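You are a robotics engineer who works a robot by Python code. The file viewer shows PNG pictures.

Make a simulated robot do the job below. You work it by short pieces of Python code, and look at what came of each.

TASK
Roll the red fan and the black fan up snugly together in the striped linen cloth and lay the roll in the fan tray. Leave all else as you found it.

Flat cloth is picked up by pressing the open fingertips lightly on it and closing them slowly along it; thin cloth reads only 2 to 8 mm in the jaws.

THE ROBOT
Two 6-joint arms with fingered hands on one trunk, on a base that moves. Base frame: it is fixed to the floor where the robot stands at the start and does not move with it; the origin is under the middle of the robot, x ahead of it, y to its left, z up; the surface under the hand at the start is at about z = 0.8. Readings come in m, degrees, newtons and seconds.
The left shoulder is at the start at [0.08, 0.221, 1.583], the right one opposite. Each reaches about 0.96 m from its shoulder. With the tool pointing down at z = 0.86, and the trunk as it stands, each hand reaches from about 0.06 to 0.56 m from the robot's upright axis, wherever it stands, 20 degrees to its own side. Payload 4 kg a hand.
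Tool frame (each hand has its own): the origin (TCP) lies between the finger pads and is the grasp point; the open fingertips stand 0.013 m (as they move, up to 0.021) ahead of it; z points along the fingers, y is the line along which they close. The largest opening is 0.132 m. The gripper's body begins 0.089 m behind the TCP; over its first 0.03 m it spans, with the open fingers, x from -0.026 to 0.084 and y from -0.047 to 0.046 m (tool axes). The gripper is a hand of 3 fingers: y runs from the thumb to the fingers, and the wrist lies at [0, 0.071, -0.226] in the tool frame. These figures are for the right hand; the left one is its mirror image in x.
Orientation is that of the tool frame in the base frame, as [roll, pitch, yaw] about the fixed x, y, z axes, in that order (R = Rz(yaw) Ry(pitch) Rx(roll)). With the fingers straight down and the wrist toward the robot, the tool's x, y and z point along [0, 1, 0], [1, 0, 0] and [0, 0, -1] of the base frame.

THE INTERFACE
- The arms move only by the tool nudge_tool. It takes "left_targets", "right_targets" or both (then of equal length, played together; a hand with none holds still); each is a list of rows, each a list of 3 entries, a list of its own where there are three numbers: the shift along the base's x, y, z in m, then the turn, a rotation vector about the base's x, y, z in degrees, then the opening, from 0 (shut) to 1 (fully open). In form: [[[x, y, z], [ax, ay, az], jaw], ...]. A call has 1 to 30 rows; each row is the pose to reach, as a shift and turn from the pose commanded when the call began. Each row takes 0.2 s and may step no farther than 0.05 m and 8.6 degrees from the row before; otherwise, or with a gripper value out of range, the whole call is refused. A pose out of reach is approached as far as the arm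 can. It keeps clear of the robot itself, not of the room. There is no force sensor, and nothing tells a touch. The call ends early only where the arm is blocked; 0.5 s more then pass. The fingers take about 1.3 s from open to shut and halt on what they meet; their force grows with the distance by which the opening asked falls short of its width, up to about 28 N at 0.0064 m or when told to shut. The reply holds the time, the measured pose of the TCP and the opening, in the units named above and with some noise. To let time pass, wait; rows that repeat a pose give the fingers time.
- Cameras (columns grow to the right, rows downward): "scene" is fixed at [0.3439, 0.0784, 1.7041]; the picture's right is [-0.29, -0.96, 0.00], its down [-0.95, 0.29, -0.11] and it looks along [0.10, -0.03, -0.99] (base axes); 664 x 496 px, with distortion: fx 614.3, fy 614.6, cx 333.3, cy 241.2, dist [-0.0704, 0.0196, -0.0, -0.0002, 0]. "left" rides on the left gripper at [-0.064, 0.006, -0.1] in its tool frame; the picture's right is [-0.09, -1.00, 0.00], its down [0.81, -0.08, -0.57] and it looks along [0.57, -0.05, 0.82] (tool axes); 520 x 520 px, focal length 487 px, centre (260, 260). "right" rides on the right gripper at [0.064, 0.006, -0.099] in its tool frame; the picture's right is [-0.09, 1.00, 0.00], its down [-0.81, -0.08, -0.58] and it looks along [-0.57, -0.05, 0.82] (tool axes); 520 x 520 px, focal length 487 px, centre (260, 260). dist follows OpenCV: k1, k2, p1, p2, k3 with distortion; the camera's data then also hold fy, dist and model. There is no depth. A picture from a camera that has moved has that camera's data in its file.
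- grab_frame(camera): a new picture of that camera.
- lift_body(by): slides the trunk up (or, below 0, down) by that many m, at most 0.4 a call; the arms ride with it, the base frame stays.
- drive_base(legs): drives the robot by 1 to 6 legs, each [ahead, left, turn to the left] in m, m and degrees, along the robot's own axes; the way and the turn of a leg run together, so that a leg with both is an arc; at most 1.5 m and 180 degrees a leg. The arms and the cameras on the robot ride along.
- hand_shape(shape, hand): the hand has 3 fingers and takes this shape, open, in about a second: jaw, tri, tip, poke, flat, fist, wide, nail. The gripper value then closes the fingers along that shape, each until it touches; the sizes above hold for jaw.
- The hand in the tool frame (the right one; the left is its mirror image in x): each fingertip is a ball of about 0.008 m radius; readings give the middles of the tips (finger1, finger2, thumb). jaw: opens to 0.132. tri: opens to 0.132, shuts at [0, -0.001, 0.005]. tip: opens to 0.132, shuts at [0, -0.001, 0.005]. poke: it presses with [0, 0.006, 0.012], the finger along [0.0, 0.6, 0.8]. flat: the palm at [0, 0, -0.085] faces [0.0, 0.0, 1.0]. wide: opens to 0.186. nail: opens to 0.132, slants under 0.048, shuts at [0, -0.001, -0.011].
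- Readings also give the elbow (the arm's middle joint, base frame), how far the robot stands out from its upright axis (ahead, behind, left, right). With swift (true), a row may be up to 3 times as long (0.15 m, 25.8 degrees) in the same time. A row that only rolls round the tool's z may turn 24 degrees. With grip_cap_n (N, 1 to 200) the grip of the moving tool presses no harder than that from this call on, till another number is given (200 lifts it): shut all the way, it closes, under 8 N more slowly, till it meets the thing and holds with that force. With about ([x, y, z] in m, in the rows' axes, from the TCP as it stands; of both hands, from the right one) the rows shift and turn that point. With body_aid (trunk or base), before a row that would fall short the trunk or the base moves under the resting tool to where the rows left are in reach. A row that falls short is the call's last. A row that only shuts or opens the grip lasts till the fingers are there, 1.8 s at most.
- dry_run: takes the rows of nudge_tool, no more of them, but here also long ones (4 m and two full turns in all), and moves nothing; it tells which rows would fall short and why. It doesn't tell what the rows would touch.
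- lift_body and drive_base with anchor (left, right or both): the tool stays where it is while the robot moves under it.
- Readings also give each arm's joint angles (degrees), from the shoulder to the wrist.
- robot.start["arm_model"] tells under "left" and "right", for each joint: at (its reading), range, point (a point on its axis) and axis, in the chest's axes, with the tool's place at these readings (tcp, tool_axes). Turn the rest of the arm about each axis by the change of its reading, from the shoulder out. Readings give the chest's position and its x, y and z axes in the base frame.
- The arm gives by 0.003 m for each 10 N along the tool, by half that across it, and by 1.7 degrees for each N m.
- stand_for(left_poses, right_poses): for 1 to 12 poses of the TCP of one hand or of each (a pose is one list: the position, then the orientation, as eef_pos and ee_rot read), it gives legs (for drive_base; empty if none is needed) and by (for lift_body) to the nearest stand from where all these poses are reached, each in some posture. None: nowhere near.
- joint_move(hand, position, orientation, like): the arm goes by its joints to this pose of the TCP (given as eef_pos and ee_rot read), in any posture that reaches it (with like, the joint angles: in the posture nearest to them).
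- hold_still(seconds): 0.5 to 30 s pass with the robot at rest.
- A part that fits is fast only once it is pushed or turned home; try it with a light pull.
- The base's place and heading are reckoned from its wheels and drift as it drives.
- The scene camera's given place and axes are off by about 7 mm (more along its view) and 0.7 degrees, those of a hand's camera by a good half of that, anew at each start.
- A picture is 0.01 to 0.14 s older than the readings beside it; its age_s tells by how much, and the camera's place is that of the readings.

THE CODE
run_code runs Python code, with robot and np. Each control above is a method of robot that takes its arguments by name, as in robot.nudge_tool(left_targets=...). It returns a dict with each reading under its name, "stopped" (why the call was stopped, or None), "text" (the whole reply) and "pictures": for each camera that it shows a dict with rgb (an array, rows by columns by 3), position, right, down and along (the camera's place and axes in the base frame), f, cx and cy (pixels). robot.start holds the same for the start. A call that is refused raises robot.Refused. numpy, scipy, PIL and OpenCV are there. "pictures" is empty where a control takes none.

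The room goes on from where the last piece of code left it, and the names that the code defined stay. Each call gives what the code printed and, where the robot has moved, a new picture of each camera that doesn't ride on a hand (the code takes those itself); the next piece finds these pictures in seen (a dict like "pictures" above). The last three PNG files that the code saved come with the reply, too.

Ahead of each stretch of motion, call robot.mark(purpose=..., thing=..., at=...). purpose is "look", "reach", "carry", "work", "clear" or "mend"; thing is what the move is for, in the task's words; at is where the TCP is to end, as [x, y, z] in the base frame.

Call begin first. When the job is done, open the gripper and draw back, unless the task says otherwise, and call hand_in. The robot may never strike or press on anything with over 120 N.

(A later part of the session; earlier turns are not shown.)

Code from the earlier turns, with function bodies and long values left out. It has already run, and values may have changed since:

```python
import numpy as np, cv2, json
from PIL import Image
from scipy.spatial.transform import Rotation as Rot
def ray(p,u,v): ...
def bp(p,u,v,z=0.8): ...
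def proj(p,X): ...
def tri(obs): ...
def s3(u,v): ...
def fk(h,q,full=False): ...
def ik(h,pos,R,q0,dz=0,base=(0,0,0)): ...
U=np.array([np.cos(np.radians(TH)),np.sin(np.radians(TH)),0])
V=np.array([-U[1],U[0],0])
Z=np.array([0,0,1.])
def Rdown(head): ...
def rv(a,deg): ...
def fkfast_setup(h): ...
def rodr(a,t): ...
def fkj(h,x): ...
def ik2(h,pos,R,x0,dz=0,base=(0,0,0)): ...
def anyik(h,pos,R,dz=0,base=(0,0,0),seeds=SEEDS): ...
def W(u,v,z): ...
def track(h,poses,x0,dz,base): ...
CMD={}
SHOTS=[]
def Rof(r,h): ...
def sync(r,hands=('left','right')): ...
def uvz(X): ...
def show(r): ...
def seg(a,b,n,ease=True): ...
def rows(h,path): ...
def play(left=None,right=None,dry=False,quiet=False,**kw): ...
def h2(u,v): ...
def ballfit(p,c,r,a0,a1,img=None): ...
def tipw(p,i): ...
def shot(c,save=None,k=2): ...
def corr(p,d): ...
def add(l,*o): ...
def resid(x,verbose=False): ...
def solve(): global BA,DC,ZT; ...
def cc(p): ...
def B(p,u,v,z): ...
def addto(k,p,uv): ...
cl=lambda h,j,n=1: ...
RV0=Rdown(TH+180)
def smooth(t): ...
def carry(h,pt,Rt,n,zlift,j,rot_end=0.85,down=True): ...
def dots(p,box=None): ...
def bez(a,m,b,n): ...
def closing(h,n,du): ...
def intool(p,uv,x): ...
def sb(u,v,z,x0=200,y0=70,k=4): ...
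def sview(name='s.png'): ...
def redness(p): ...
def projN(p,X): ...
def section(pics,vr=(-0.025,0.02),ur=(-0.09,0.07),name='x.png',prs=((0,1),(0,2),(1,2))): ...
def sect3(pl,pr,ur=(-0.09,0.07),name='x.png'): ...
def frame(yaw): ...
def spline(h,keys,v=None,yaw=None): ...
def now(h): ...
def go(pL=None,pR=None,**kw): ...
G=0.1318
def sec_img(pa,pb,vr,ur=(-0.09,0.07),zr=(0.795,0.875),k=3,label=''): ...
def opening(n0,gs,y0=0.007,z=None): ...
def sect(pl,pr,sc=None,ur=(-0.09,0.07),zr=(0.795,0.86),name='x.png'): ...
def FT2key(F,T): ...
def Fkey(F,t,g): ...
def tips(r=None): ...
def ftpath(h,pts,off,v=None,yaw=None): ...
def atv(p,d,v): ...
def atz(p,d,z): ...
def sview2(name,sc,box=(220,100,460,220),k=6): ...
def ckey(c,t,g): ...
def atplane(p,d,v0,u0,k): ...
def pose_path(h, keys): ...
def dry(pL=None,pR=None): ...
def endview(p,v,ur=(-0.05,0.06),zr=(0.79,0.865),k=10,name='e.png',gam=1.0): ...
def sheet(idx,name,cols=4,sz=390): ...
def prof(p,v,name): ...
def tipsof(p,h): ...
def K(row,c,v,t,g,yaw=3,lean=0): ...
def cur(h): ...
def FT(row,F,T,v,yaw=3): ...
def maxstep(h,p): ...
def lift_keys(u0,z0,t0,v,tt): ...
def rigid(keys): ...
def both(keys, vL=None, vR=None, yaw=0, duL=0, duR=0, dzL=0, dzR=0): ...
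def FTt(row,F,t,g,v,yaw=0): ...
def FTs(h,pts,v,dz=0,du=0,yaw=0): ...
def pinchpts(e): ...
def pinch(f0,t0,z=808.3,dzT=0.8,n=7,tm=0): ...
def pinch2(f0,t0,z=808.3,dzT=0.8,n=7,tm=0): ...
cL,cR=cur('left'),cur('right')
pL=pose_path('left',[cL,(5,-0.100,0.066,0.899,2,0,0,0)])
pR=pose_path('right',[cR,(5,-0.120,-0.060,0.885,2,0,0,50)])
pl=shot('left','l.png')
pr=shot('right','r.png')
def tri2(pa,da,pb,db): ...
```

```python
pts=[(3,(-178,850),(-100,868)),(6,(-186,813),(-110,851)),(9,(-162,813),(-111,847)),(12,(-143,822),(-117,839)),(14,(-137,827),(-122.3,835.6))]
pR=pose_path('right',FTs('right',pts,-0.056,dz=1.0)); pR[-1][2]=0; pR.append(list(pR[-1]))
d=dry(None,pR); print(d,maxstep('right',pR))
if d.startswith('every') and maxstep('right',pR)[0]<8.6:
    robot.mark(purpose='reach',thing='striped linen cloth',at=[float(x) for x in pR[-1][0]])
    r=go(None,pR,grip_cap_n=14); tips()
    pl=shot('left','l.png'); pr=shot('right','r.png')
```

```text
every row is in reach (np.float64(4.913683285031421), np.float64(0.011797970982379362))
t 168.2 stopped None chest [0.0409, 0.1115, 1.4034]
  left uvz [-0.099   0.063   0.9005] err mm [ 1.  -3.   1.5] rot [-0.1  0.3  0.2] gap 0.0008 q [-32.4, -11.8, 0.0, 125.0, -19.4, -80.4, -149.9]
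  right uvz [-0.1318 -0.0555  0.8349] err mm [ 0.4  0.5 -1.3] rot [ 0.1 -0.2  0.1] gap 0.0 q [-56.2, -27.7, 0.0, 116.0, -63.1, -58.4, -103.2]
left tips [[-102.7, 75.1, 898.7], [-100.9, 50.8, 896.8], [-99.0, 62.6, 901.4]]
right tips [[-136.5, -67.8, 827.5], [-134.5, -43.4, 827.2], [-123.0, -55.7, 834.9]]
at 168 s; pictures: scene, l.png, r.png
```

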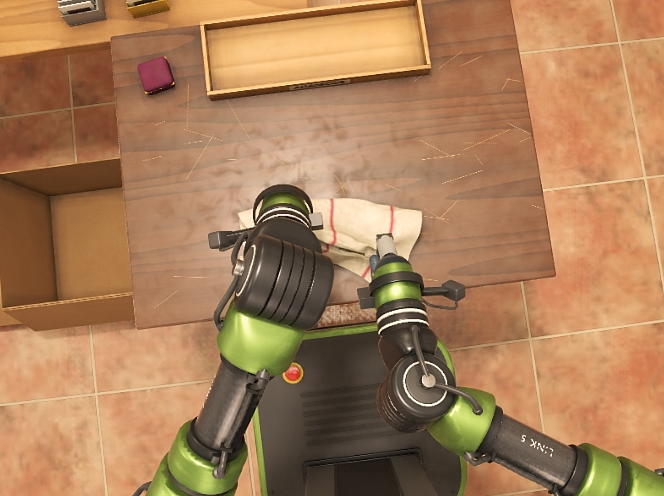

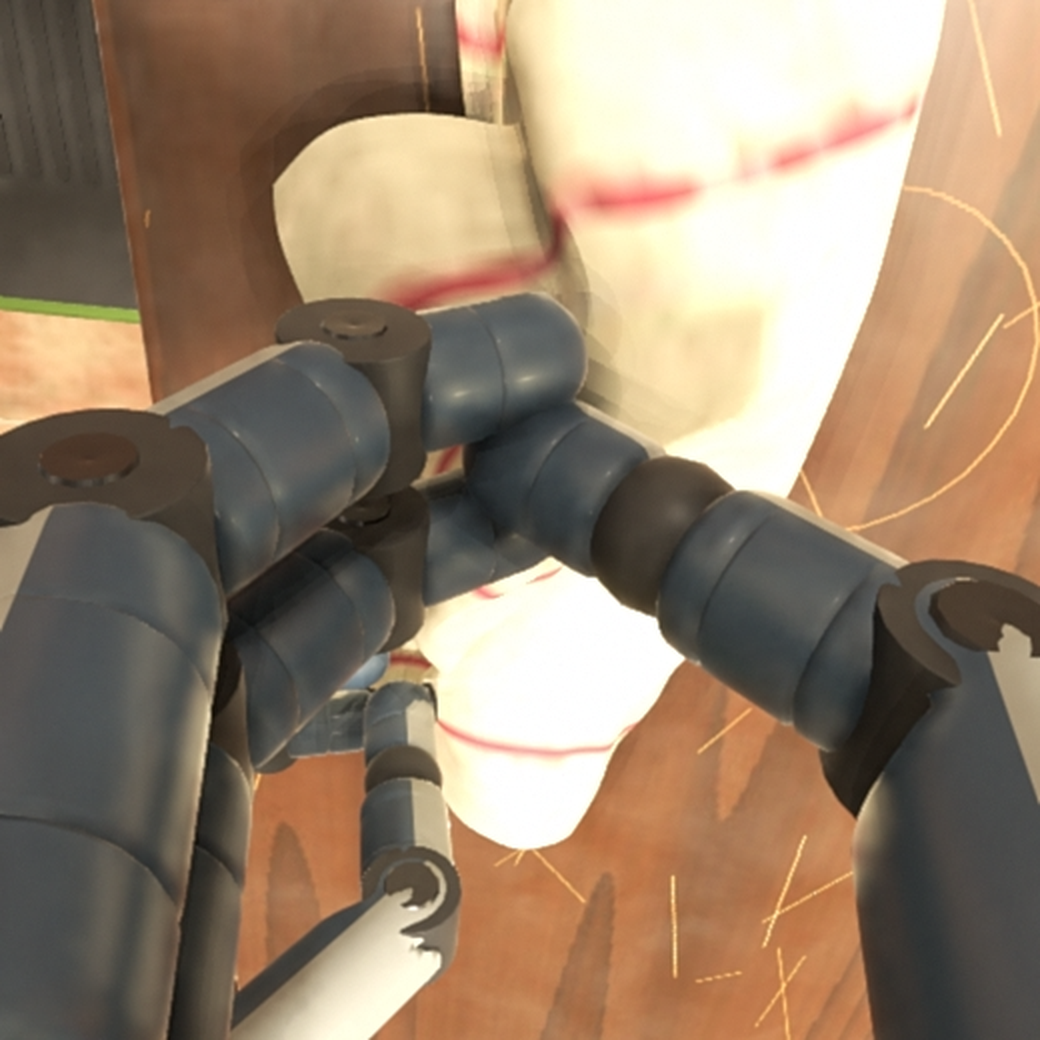

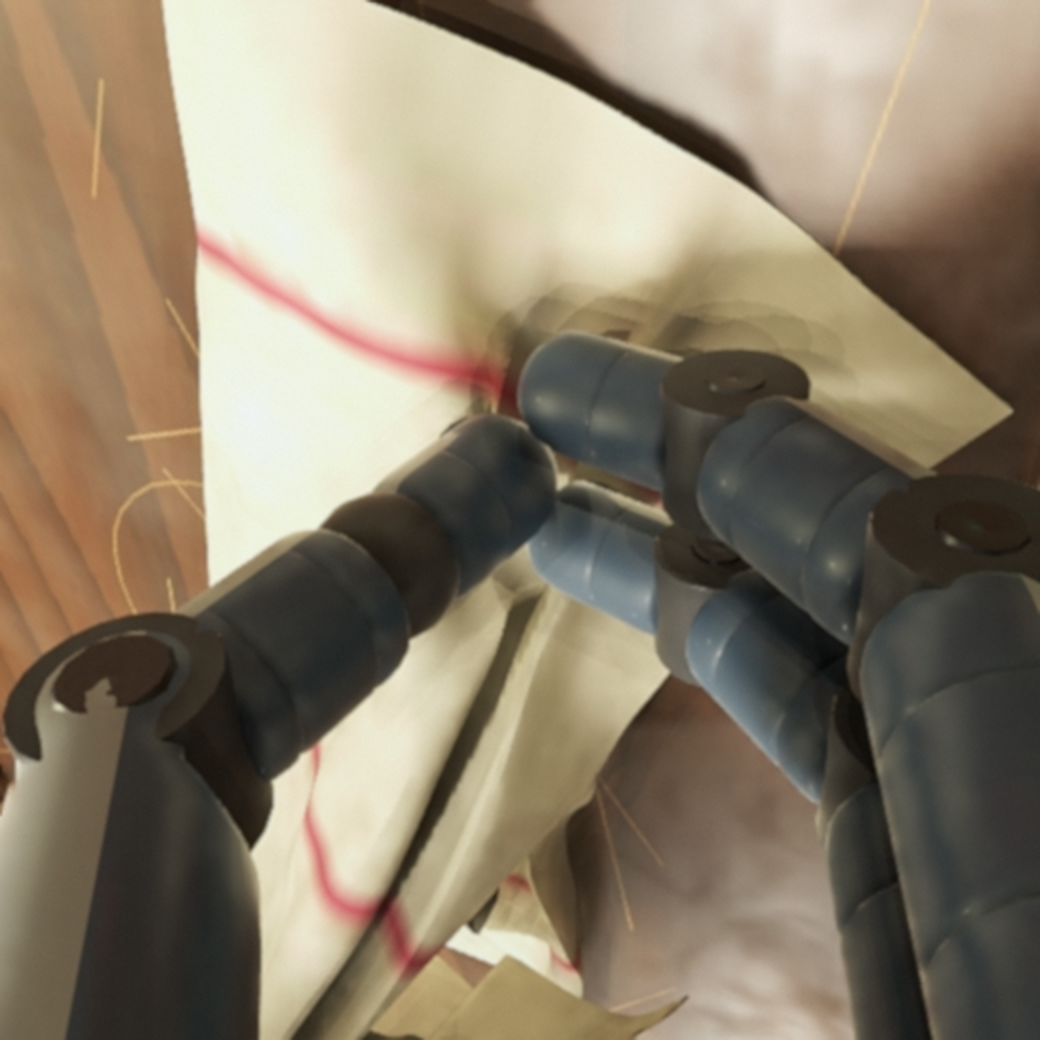

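```python
cR=cur('right')
pR=pose_path('right',[cR,(3,-0.133,-0.056,0.858,-24,4,0,30),(7,-0.116,-0.036,0.884,-8,22,0,52)])
d=dry(None,pR); print(d,maxstep('right',pR))
if d.startswith('every') and maxstep('right',pR)[0]<8.6:
    robot.mark(purpose='mend',thing='striped linen cloth',at=[float(x) for x in pR[-1][0]])
    r=go(None,pR); tips()
    pl=shot('left','l.png'); pr=shot('right','r.png'); sview2('s.png',shot('scene'),(210,170,470,340),5)
```

```text
every row is in reach (np.float64(8.16629055808322), np.float64(0.011726530461683794))
t 170.4 stopped None chest [0.0411, 0.1116, 1.4034]
  left uvz [-0.0989  0.0631  0.9005] err mm [ 1.1 -2.9  1.5] rot [-0.2  0.3  0.2] gap 0.0008 q [-32.4, -11.8, 0.0, 125.0, -19.4, -80.4, -149.9]
  right uvz [-0.115  -0.0343  0.882 ] err mm [ 1.   1.7 -2. ] rot [-0.1 -0.2 -0.1] gap 0.0514 q [-29.7, -25.0, 0.0, 126.9, -11.4, -51.2, -137.4]
left tips [[-102.6, 75.3, 898.7], [-100.8, 51.0, 896.8], [-98.9, 62.7, 901.4]]
right tips [[-146.5, -42.2, 868.7], [-148.2, -18.2, 876.3], [-80.1, -34.8, 883.0]]
at 170 s; pictures: scene, l.png, r.png, s.png
```

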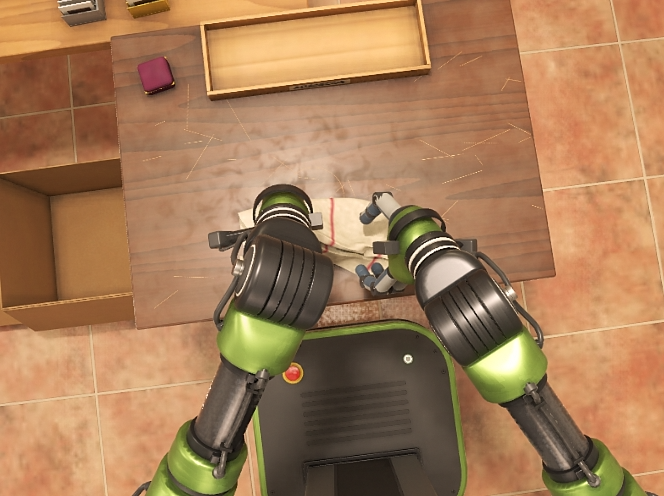

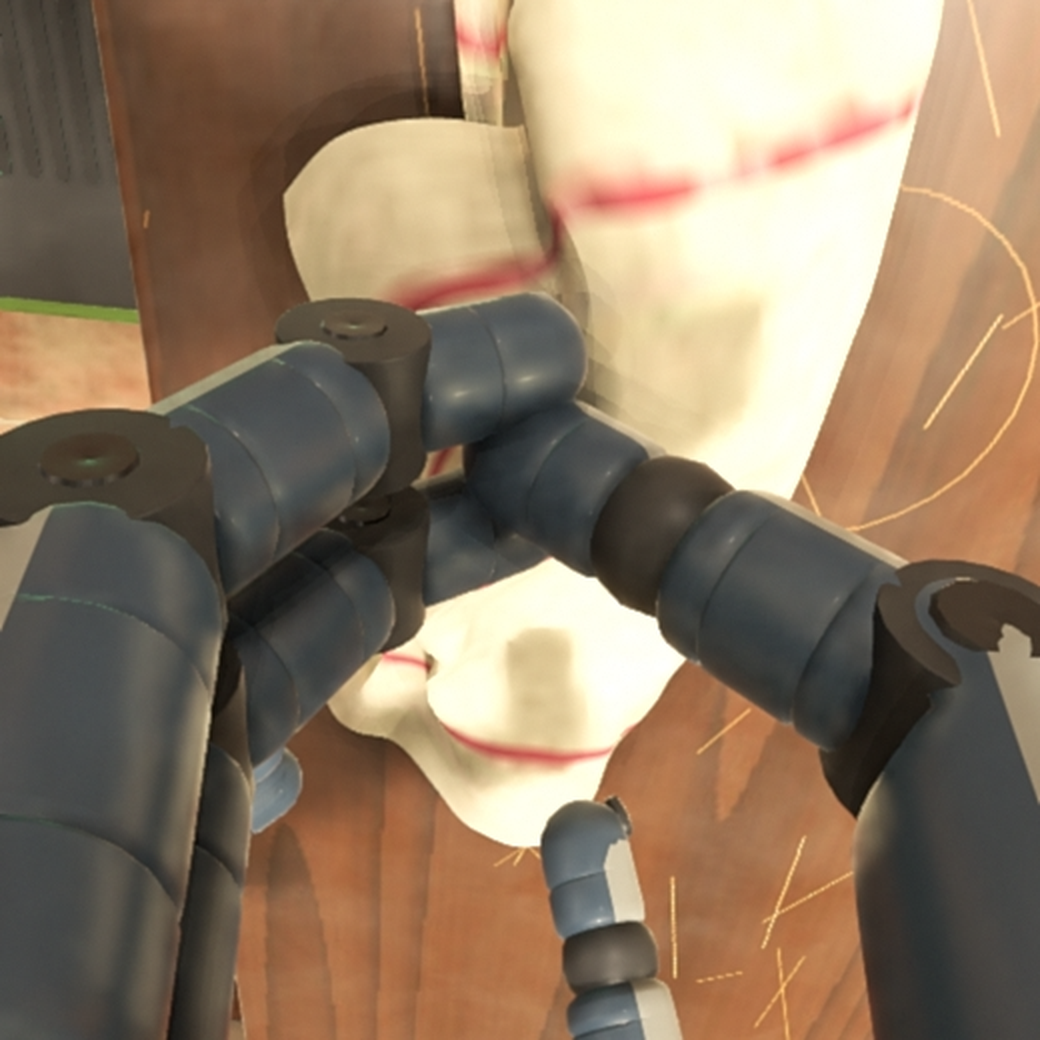

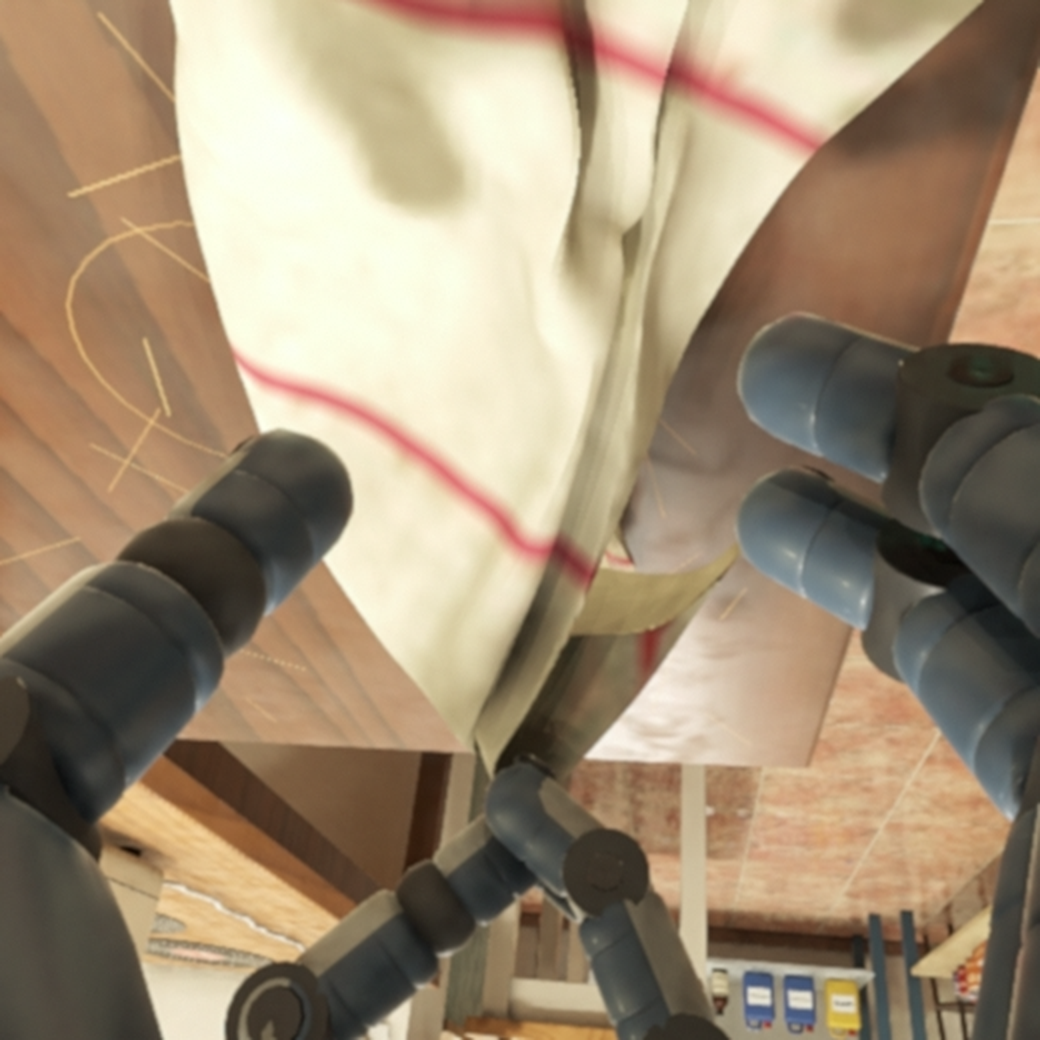

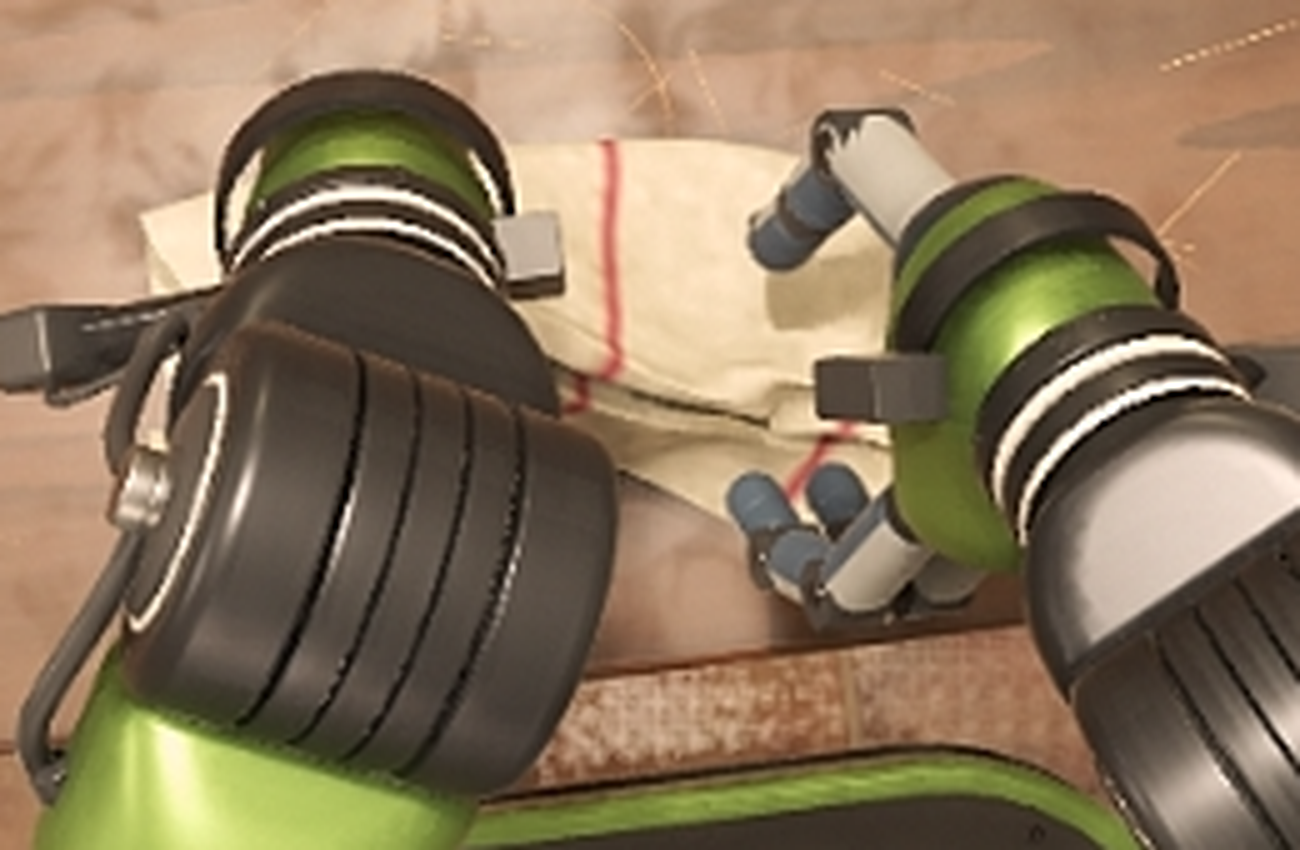

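```python
sc=[s for s in SHOTS if s['cam']=='scene'][-1]
def tri3(ds,pb,db,x0=210,y0=170,k=5):
    o1,d1=ray(cc(sc),x0+(ds[0]+.5)/k-.5,y0+(ds[1]+.5)/k-.5); o2,d2=ray(cc(pb),*h2(*db)); A=np.stack([d1,-d2],1); t=np.linalg.lstsq(A,o2-o1,rcond=None)[0]
    X1,X2=o1+d1*t[0],o2+d2*t[1]; return np.round(1000*uvz(X2),1).tolist(), round(1000*np.linalg.norm(X1-X2),1)
print('mid ridge2',tri3((612,372),pr,(535,552)))
print('mid ridge1',tri3((582,405),pr,(588,578)))
print('mid far',tri3((610,145),pr,(240,360)))
print('valley end',tri3((770,422),pr,(628,232)))
print('R stripe valley',tri3((832,440),pr,(678,75)))
print('R stripe end',tri3((778,520),pr,(822,148)))
print('edge',tri3((625,475),pr,(690,340)))
```

```text
mid ridge2 ([-106.8, 12.2, 864.7], np.float64(1.5))
mid ridge1 ([-115.7, 21.3, 864.7], np.float64(0.5))
mid far ([-41.2, 6.5, 822.4], np.float64(2.2))
valley end ([-123.8, -29.9, 829.8], np.float64(0.1))
R stripe valley ([-131.5, -47.6, 815.7], np.float64(1.9))
R stripe end ([-154.8, -30.8, 812.4], np.float64(4.7))
edge ([-134.1, 12.0, 814.1], np.float64(1.4))
at 170 s; pictures: none, as the robot has not moved
```

```python
cR=cur('right')
pR=pose_path('right',[cR,(4,-0.114,-0.003,0.851,-8,30,0,46),(5,-0.114,-0.001,0.849,-8,30,0,36),(8,-0.113,-0.001,0.849,-8,30,0,0),(9,-0.113,-0.001,0.849,-8,30,0,0)])
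d=dry(None,pR); print(d,maxstep('right',pR)); tipsof(pR[3:5],'right')
if d.startswith('every') and maxstep('right',pR)[0]<8.6:
    robot.mark(purpose='reach',thing='striped linen cloth',at=[float(x) for x in pR[-1][0]])
    r=go(None,pR,grip_cap_n=14); tips()
    pl=shot('left','l.png'); pr=shot('right','r.png')
```

```text
every row is in reach (np.float64(9.718924041361651), np.float64(0.017091063190391786))
[[-144, -9, 837], [-144, 12, 849], [-83, -3, 851]]
[[-139, -7, 836], [-139, 14, 848], [-88, -1, 849]]
at 170 s; pictures: scene
```

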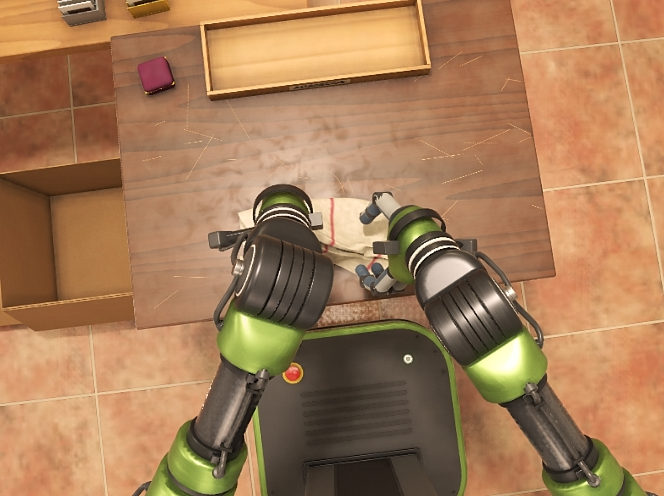

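```python
def cur(h):
    R=CMD[h][1]@RV0.T; B_=np.stack([U,V,Z],1); e=Rot.from_matrix(B_.T@R@B_).as_euler('ZXY',degrees=True); p_=uvz(CMD[h][0])
    return (0,p_[0],p_[1],p_[2],e[2],e[1],e[0],CMD[h][2]*G*1000)
print(np.round(cur('right'),3),np.round(cur('left'),3))
pR=pose_path('right',[cur('right'),(4,-0.114,-0.003,0.851,-8,30,0,46),(5,-0.114,-0.001,0.849,-8,30,0,36),(8,-0.113,-0.001,0.849,-8,30,0,0),(9,-0.113,-0.001,0.849,-8,30,0,0)])
d=dry(None,pR); print(d,maxstep('right',pR))
if d.startswith('every') and maxstep('right',pR)[0]<8.6:
    robot.mark(purpose='reach',thing='striped linen cloth',at=[float(x) for x in pR[-1][0]])
    r=go(None,pR,grip_cap_n=14); tips()
    pl=shot('left','l.png'); pr=shot('right','r.png')
```

```text
[ 0.    -0.116 -0.036  0.884 -8.    22.    -0.    52.   ] [ 0.    -0.1    0.066  0.899  2.     0.    -0.     0.   ]
every row is in reach (np.float64(3.275000000000005), np.float64(0.017091063190391786))
t 173.5 stopped None chest [0.041, 0.1116, 1.4034]
  left uvz [-0.099   0.0631  0.9005] err mm [ 1.  -2.9  1.5] rot [-0.2  0.3  0.2] gap 0.0008 q [-32.4, -11.8, 0.0, 125.0, -19.4, -80.4, -149.9]
  right uvz [-0.1119  0.0005  0.8485] err mm [ 1.1  1.5 -0.5] rot [-0.2 -0.2 -0.1] gap 0.0002 q [-31.0, -24.2, 0.0, 118.5, -8.9, -40.1, -131.5]
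left tips [[-102.7, 75.2, 898.7], [-100.9, 50.9, 896.8], [-99.0, 62.7, 901.4]]
right tips [[-119.2, -5.6, 836.4], [-117.8, 14.4, 848.1], [-103.9, 1.9, 845.1]]
at 174 s; pictures: scene, l.png, r.png
```

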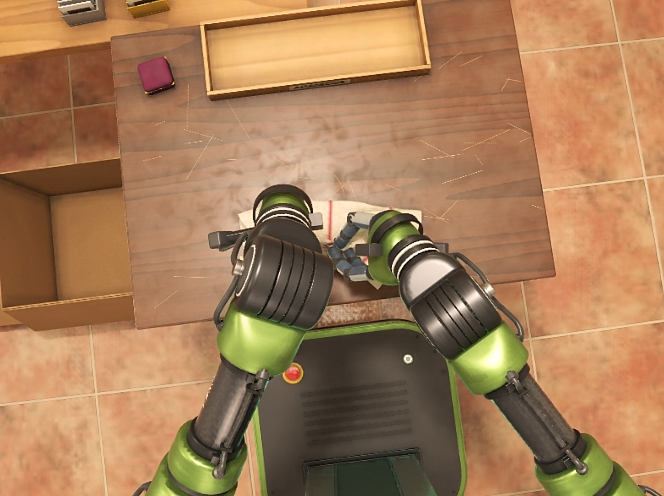

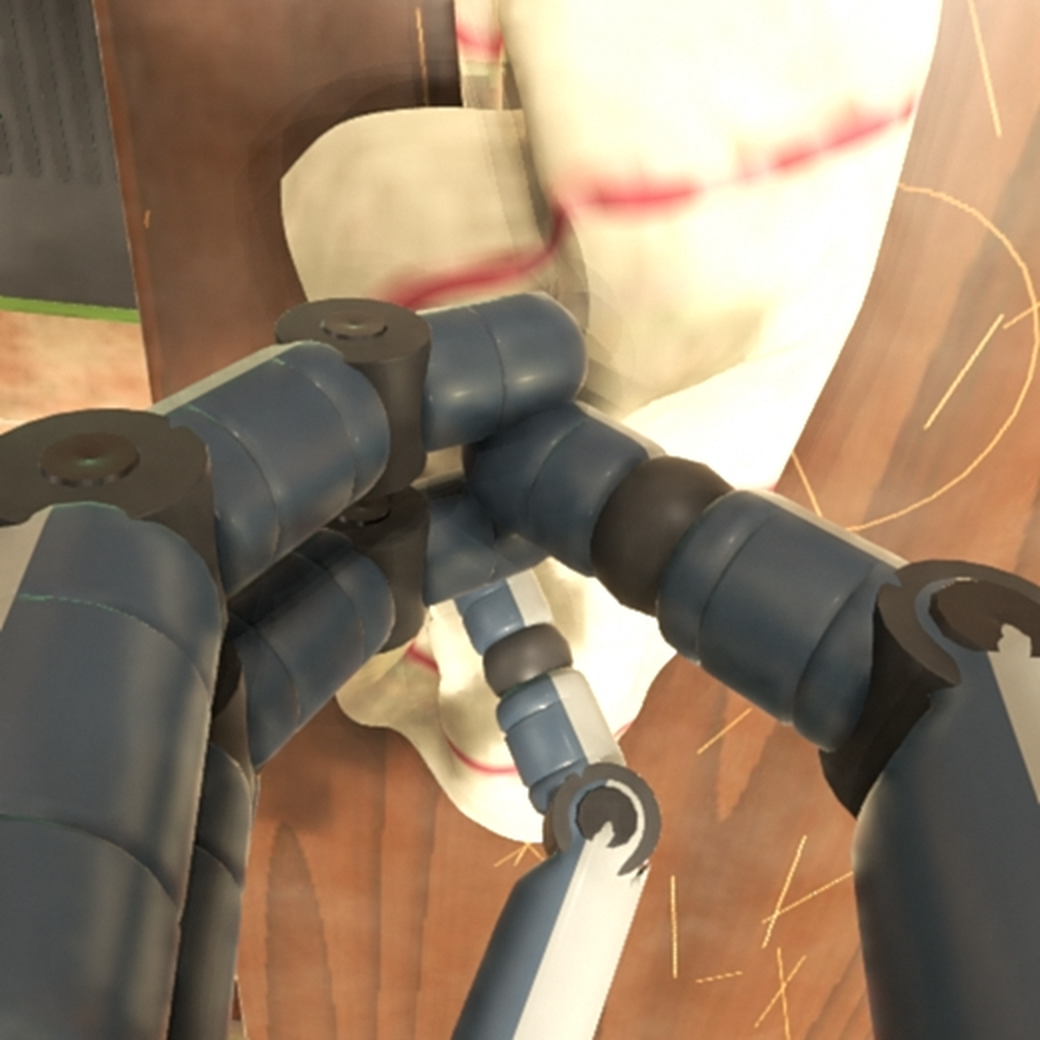

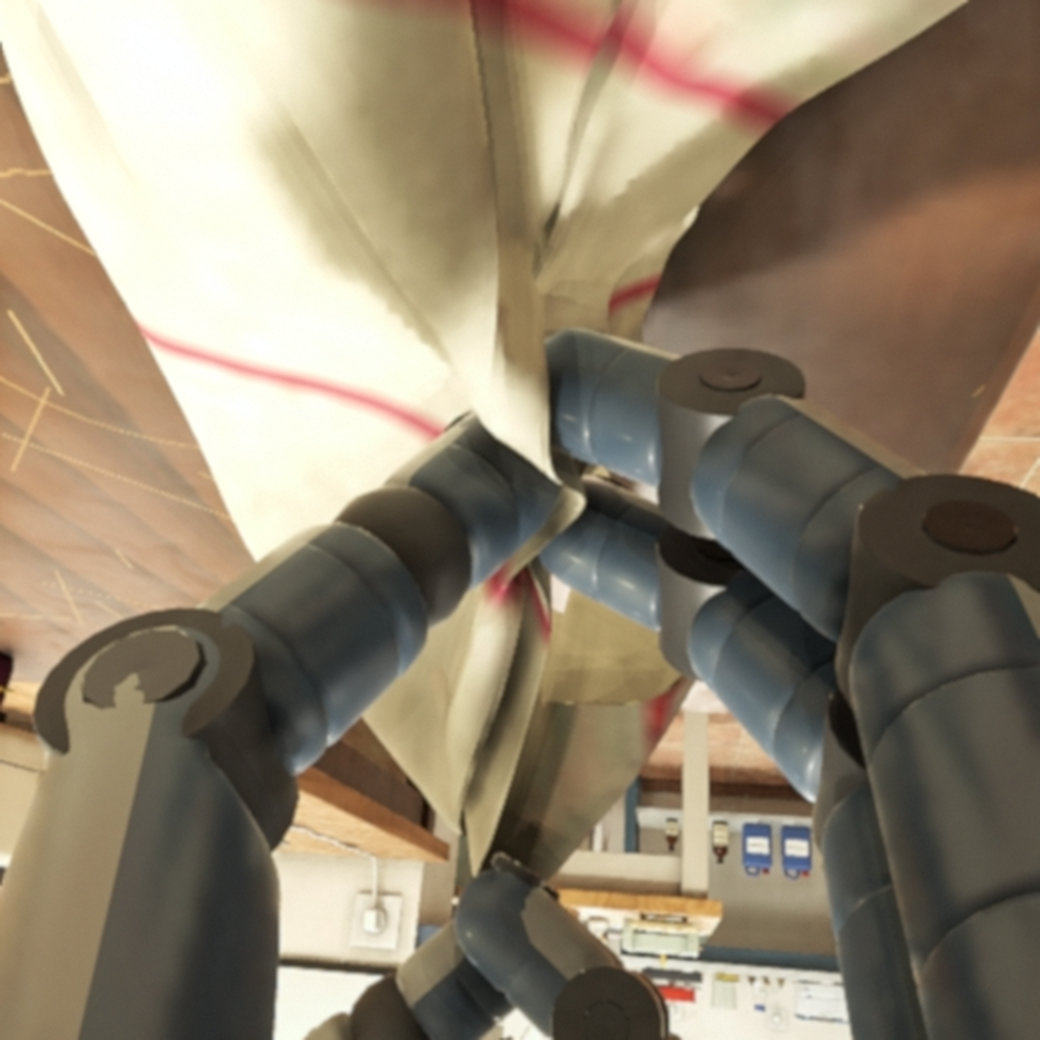

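```python
pL=pose_path('left',[cur('left'),(4,-0.072,0.068,0.909,4,-4,0,0),(8,-0.018,0.070,0.895,12,-10,0,0),(12,0.022,0.072,0.860,20,-14,0,0)])
pR=pose_path('right',[cur('right'),(4,-0.085,-0.004,0.886,0,30,0,0),(8,-0.022,-0.004,0.888,11,28,0,0),(12,0.022,-0.004,0.860,20,26,-3,0)])
d=dry(pL,pR); print(d,maxstep('right',pR))
if d.startswith('every') and maxstep('right',pR)[0]<8.6:
    robot.mark(purpose='work',thing='striped linen cloth',at=[float(x) for x in pR[-1][0]])
    r=go(pL,pR,grip_cap_n=14); tips()
    pl=shot('left','l.png'); pr=shot('right','r.png'); sview2('s.png',shot('scene'),(200,110,480,340),4)
```

```text
every row is in reach (np.float64(2.976117319342989), np.float64(0.01782211456721996))
t 177.5 stopped None chest [0.0426, 0.1125, 1.4029]
  left uvz [0.0234 0.0707 0.8608] err mm [ 1.4 -1.3  0.8] rot [-0.2  0.1  0.4] gap 0.0002 q [-11.8, 10.7, 0.0, 93.8, 8.9, -81.7, -165.0]
  right uvz [ 0.0227 -0.0032  0.8591] err mm [ 0.7  0.8 -0.9] rot [ 0.2 -0.3  0.3] gap 0.0002 q [-14.7, 10.3, 0.0, 91.1, 17.7, -73.6, -158.7]
left tips [[18.8, 82.0, 856.2], [18.8, 58.0, 861.7], [23.3, 71.1, 860.3]]
right tips [[13.9, -12.0, 850.0], [14.8, 9.9, 859.8], [25.9, 0.5, 852.7]]
at 177 s; pictures: scene, l.png, r.png, s.png
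```

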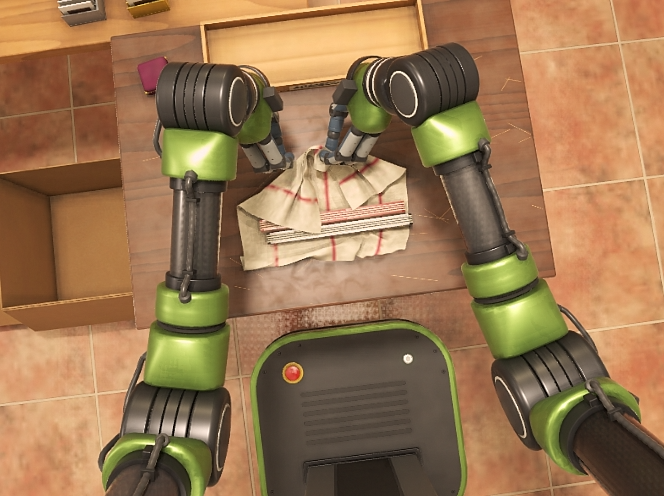

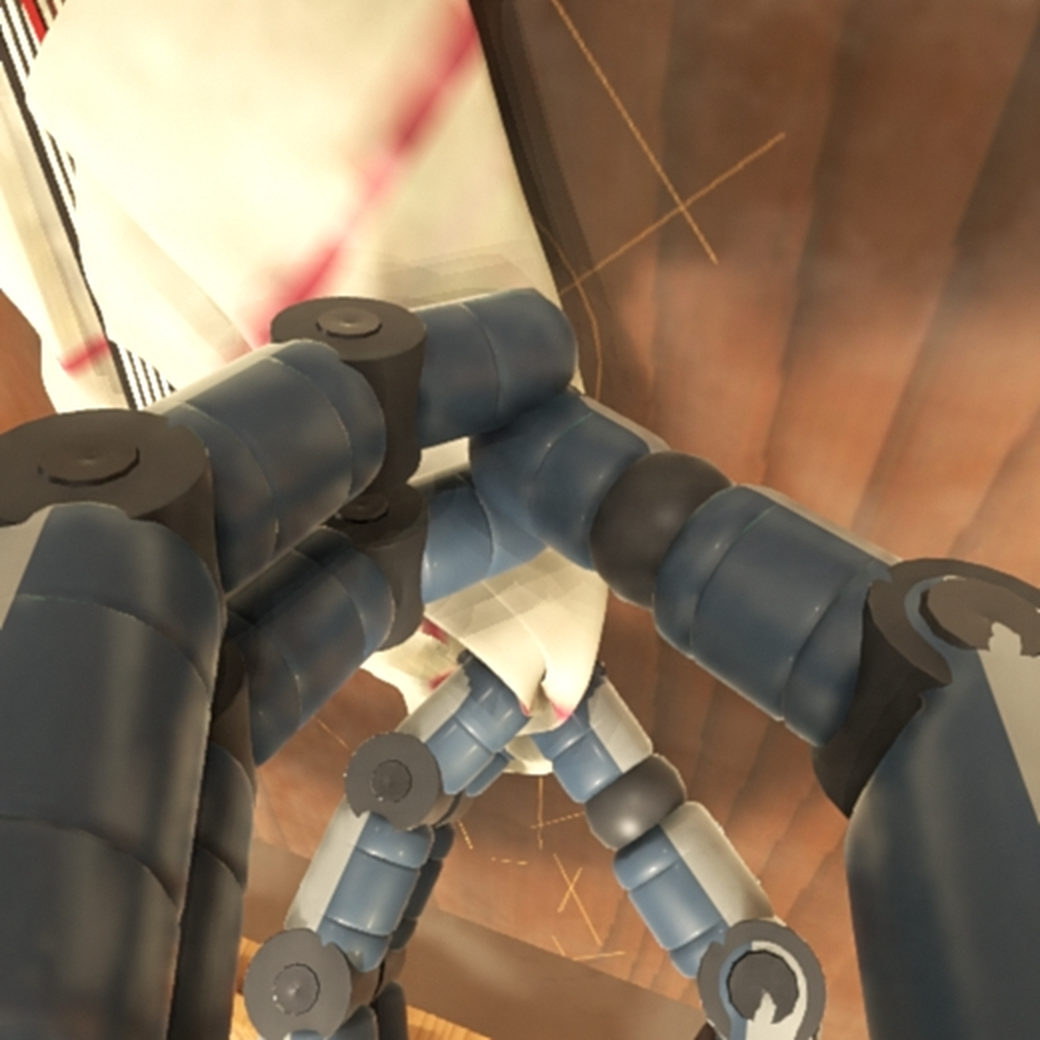

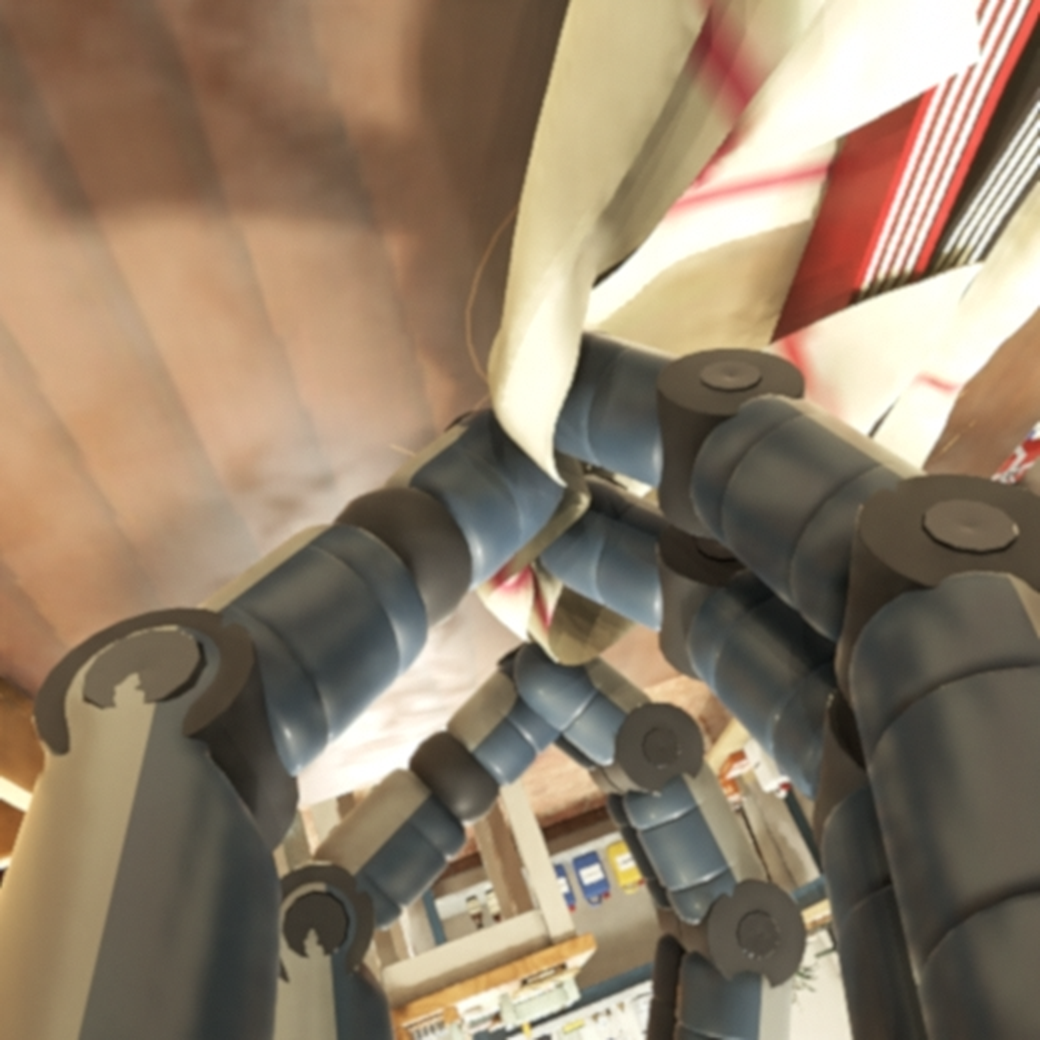

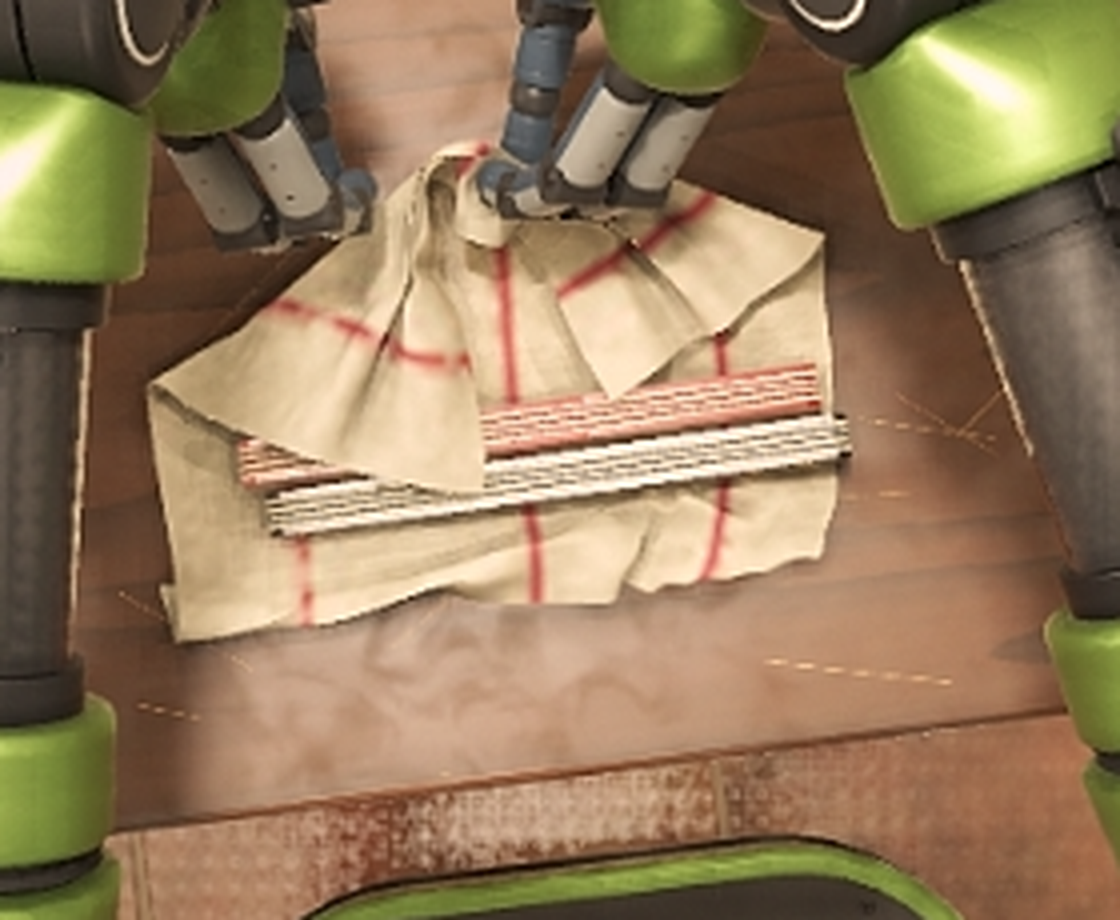

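```python
sc=[s for s in SHOTS if s['cam']=='scene'][-1]
T3=lambda ds,pb,db: tri3(ds,pb,db,200,110,4)
print('L stripe end',T3((468,360),pr,(785,342)))
print('L corner',T3((484,490),pr,(978,265)))
print('R corner',T3((612,398),pr,(982,62)))
print('R stripe end',T3((560,295),pr,(697,182)))
S4=lambda x,y,z: np.round(1000*sb(x,y,z,200,110,4),1).tolist()
print('black',S4(272,515,.818),S4(850,437,.826),'red',S4(242,465,.826),S4(820,385,.818))
print('near fold',[S4(*p,.805) for p in [(178,642),(308,625),(537,602),(708,582),(822,557)]])
print('side',S4(150,385,.805),S4(824,236,.805),S4(832,480,.803))
print('flap pts',[S4(*p,.835) for p in [(440,265),(392,345),(330,320),(350,450),(272,303)]])
Image.fromarray(sc['rgb']).crop((230,135,430,285)).resize((1400,1050),Image.LANCZOS).save('s.png')
```

```text
L stripe end ([-37.9, 27.8, 828.0], np.float64(1.6))
L corner ([-83.6, 28.2, 822.5], np.float64(2.4))
R corner ([-57.7, -22.1, 823.3], np.float64(0.3))
R stripe end ([-16.8, -7.5, 819.0], np.float64(1.4))
black [-84.8, 102.6, 818.0] [-81.9, -104.1, 826.0] red [-66.9, 110.5, 826.0] [-61.0, -97.0, 818.0]
near fold [[-125.0, 142.4, 805.0], [-124.2, 95.2, 805.0], [-125.5, 12.4, 805.0], [-125.4, -49.5, 805.0], [-121.2, -91.3, 805.0]]
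side [-30.6, 143.3, 805.0] [-4.5, -107.1, 805.0] [-93.7, -98.7, 803.0]
flap pts [[-5.6, 32.7, 835.0], [-32.0, 52.6, 835.0], [-20.6, 73.4, 835.0], [-67.4, 71.3, 835.0], [-12.1, 93.1, 835.0]]
at 177 s; pictures: s.png
```

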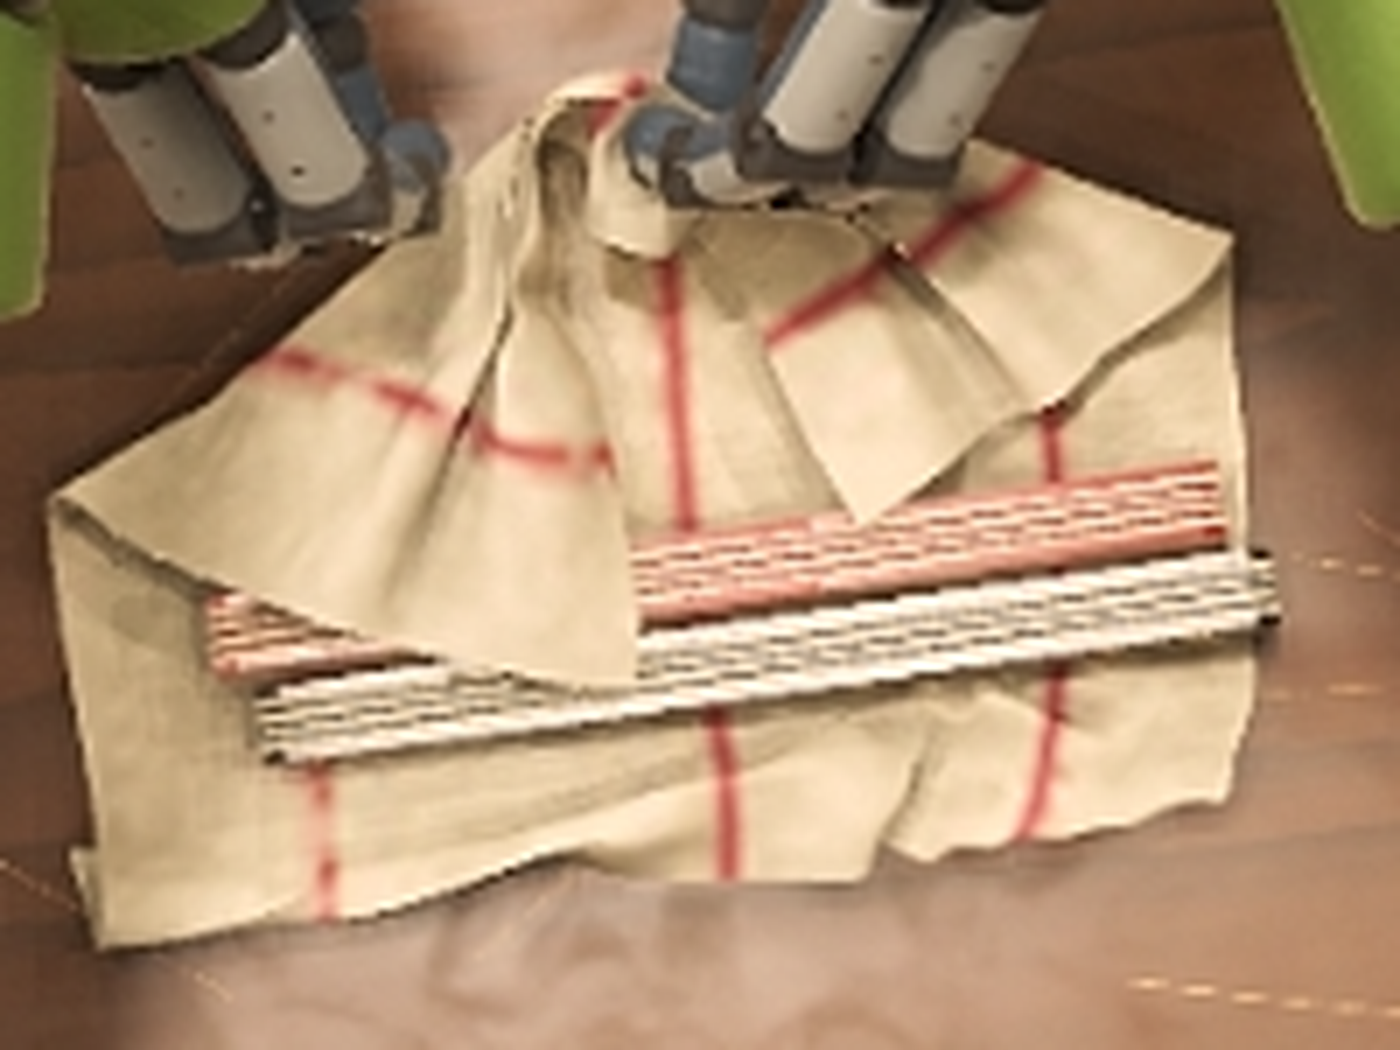

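```python
pL=pose_path('left',[cur('left'),(4,-0.030,0.052,0.885,8,-8,1,30),(8,-0.072,0.010,0.858,0,-2,1,50),K(11,(-74,813),0.005,-1,50,1.2)])
cR=cur('right')
pR=pose_path('right',[cR,(5,0.020,-0.006,0.862,30,32,-7,0),(11,0.020,-0.006,0.862,30,32,-7,0)])
print(dry(pL,pR),maxstep('left',pL),maxstep('right',pR))
nxt=pose_path('left',[K(0,(-74,813),0.005,-1,24,1.2),K(5,(-125,840),0.02,-1,24,3),K(11,(-100,850),0.15,-1,24,45),K(17,(-45,835),0.222,0,24,82),K(20,(-40,811.5),0.225,0,24,85)])
print(dry(pL+nxt[:19],pR+[pR[-1]]*19))
```

```text
every row is in reach (np.float64(3.804328039893312), np.float64(0.01978740455191788)) (np.float64(3.1230475635713826), np.float64(0.0010052193050472298))
every row is in reach
at 177 s; pictures: scene
```

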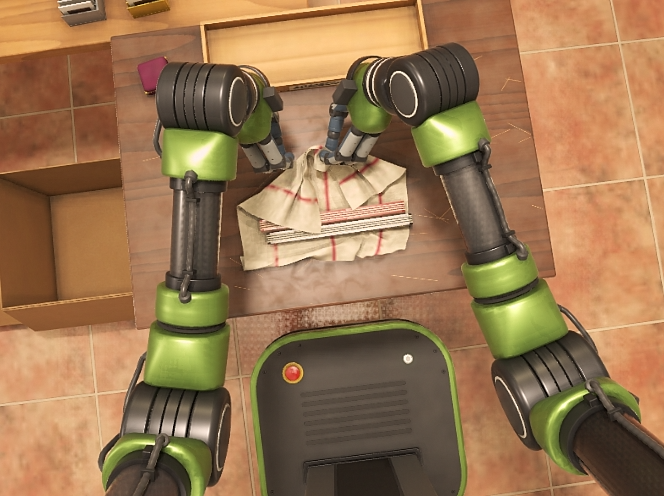

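```python
pL=pose_path('left',[cur('left'),(4,-0.030,0.052,0.885,8,-8,1,30),(8,-0.072,0.010,0.858,0,-2,1,50),K(11,(-74,813.5),0.005,-1,50,1.2)])
pR=pose_path('right',[cur('right'),(5,0.020,-0.006,0.862,30,32,-7,0),(11,0.020,-0.006,0.862,30,32,-7,0)])
robot.mark(purpose='mend',thing='red fan and black fan',at=[float(x) for x in pL[-1][0]])
r=go(pL,pR); tips()
pl=shot('left','l.png'); pr=shot('right','r.png')
```

```text
t 180.2 stopped None chest [0.0422, 0.1124, 1.4029]
  left uvz [-0.0737  0.0053  0.8197] err mm [0.4 0.3 1.6] rot [-0.3 -0.  -0.2] gap 0.0498 q [-39.9, -6.9, 0.0, 106.0, -27.4, -68.1, -135.9]
  right uvz [ 0.0217 -0.0058  0.86  ] err mm [ 1.7  0.2 -2. ] rot [ 0.2 -0.2 -0.2] gap 0.0002 q [-10.7, 13.8, 0.0, 84.0, 27.1, -77.6, -160.4]
left tips [[-107.2, 16.2, 814.2], [-106.6, -7.0, 814.1], [-40.3, 6.4, 816.6]]
right tips [[11.7, -13.5, 851.3], [13.9, 7.0, 863.3], [23.9, -1.2, 853.7]]
at 181 s; pictures: scene, l.png, r.png
```

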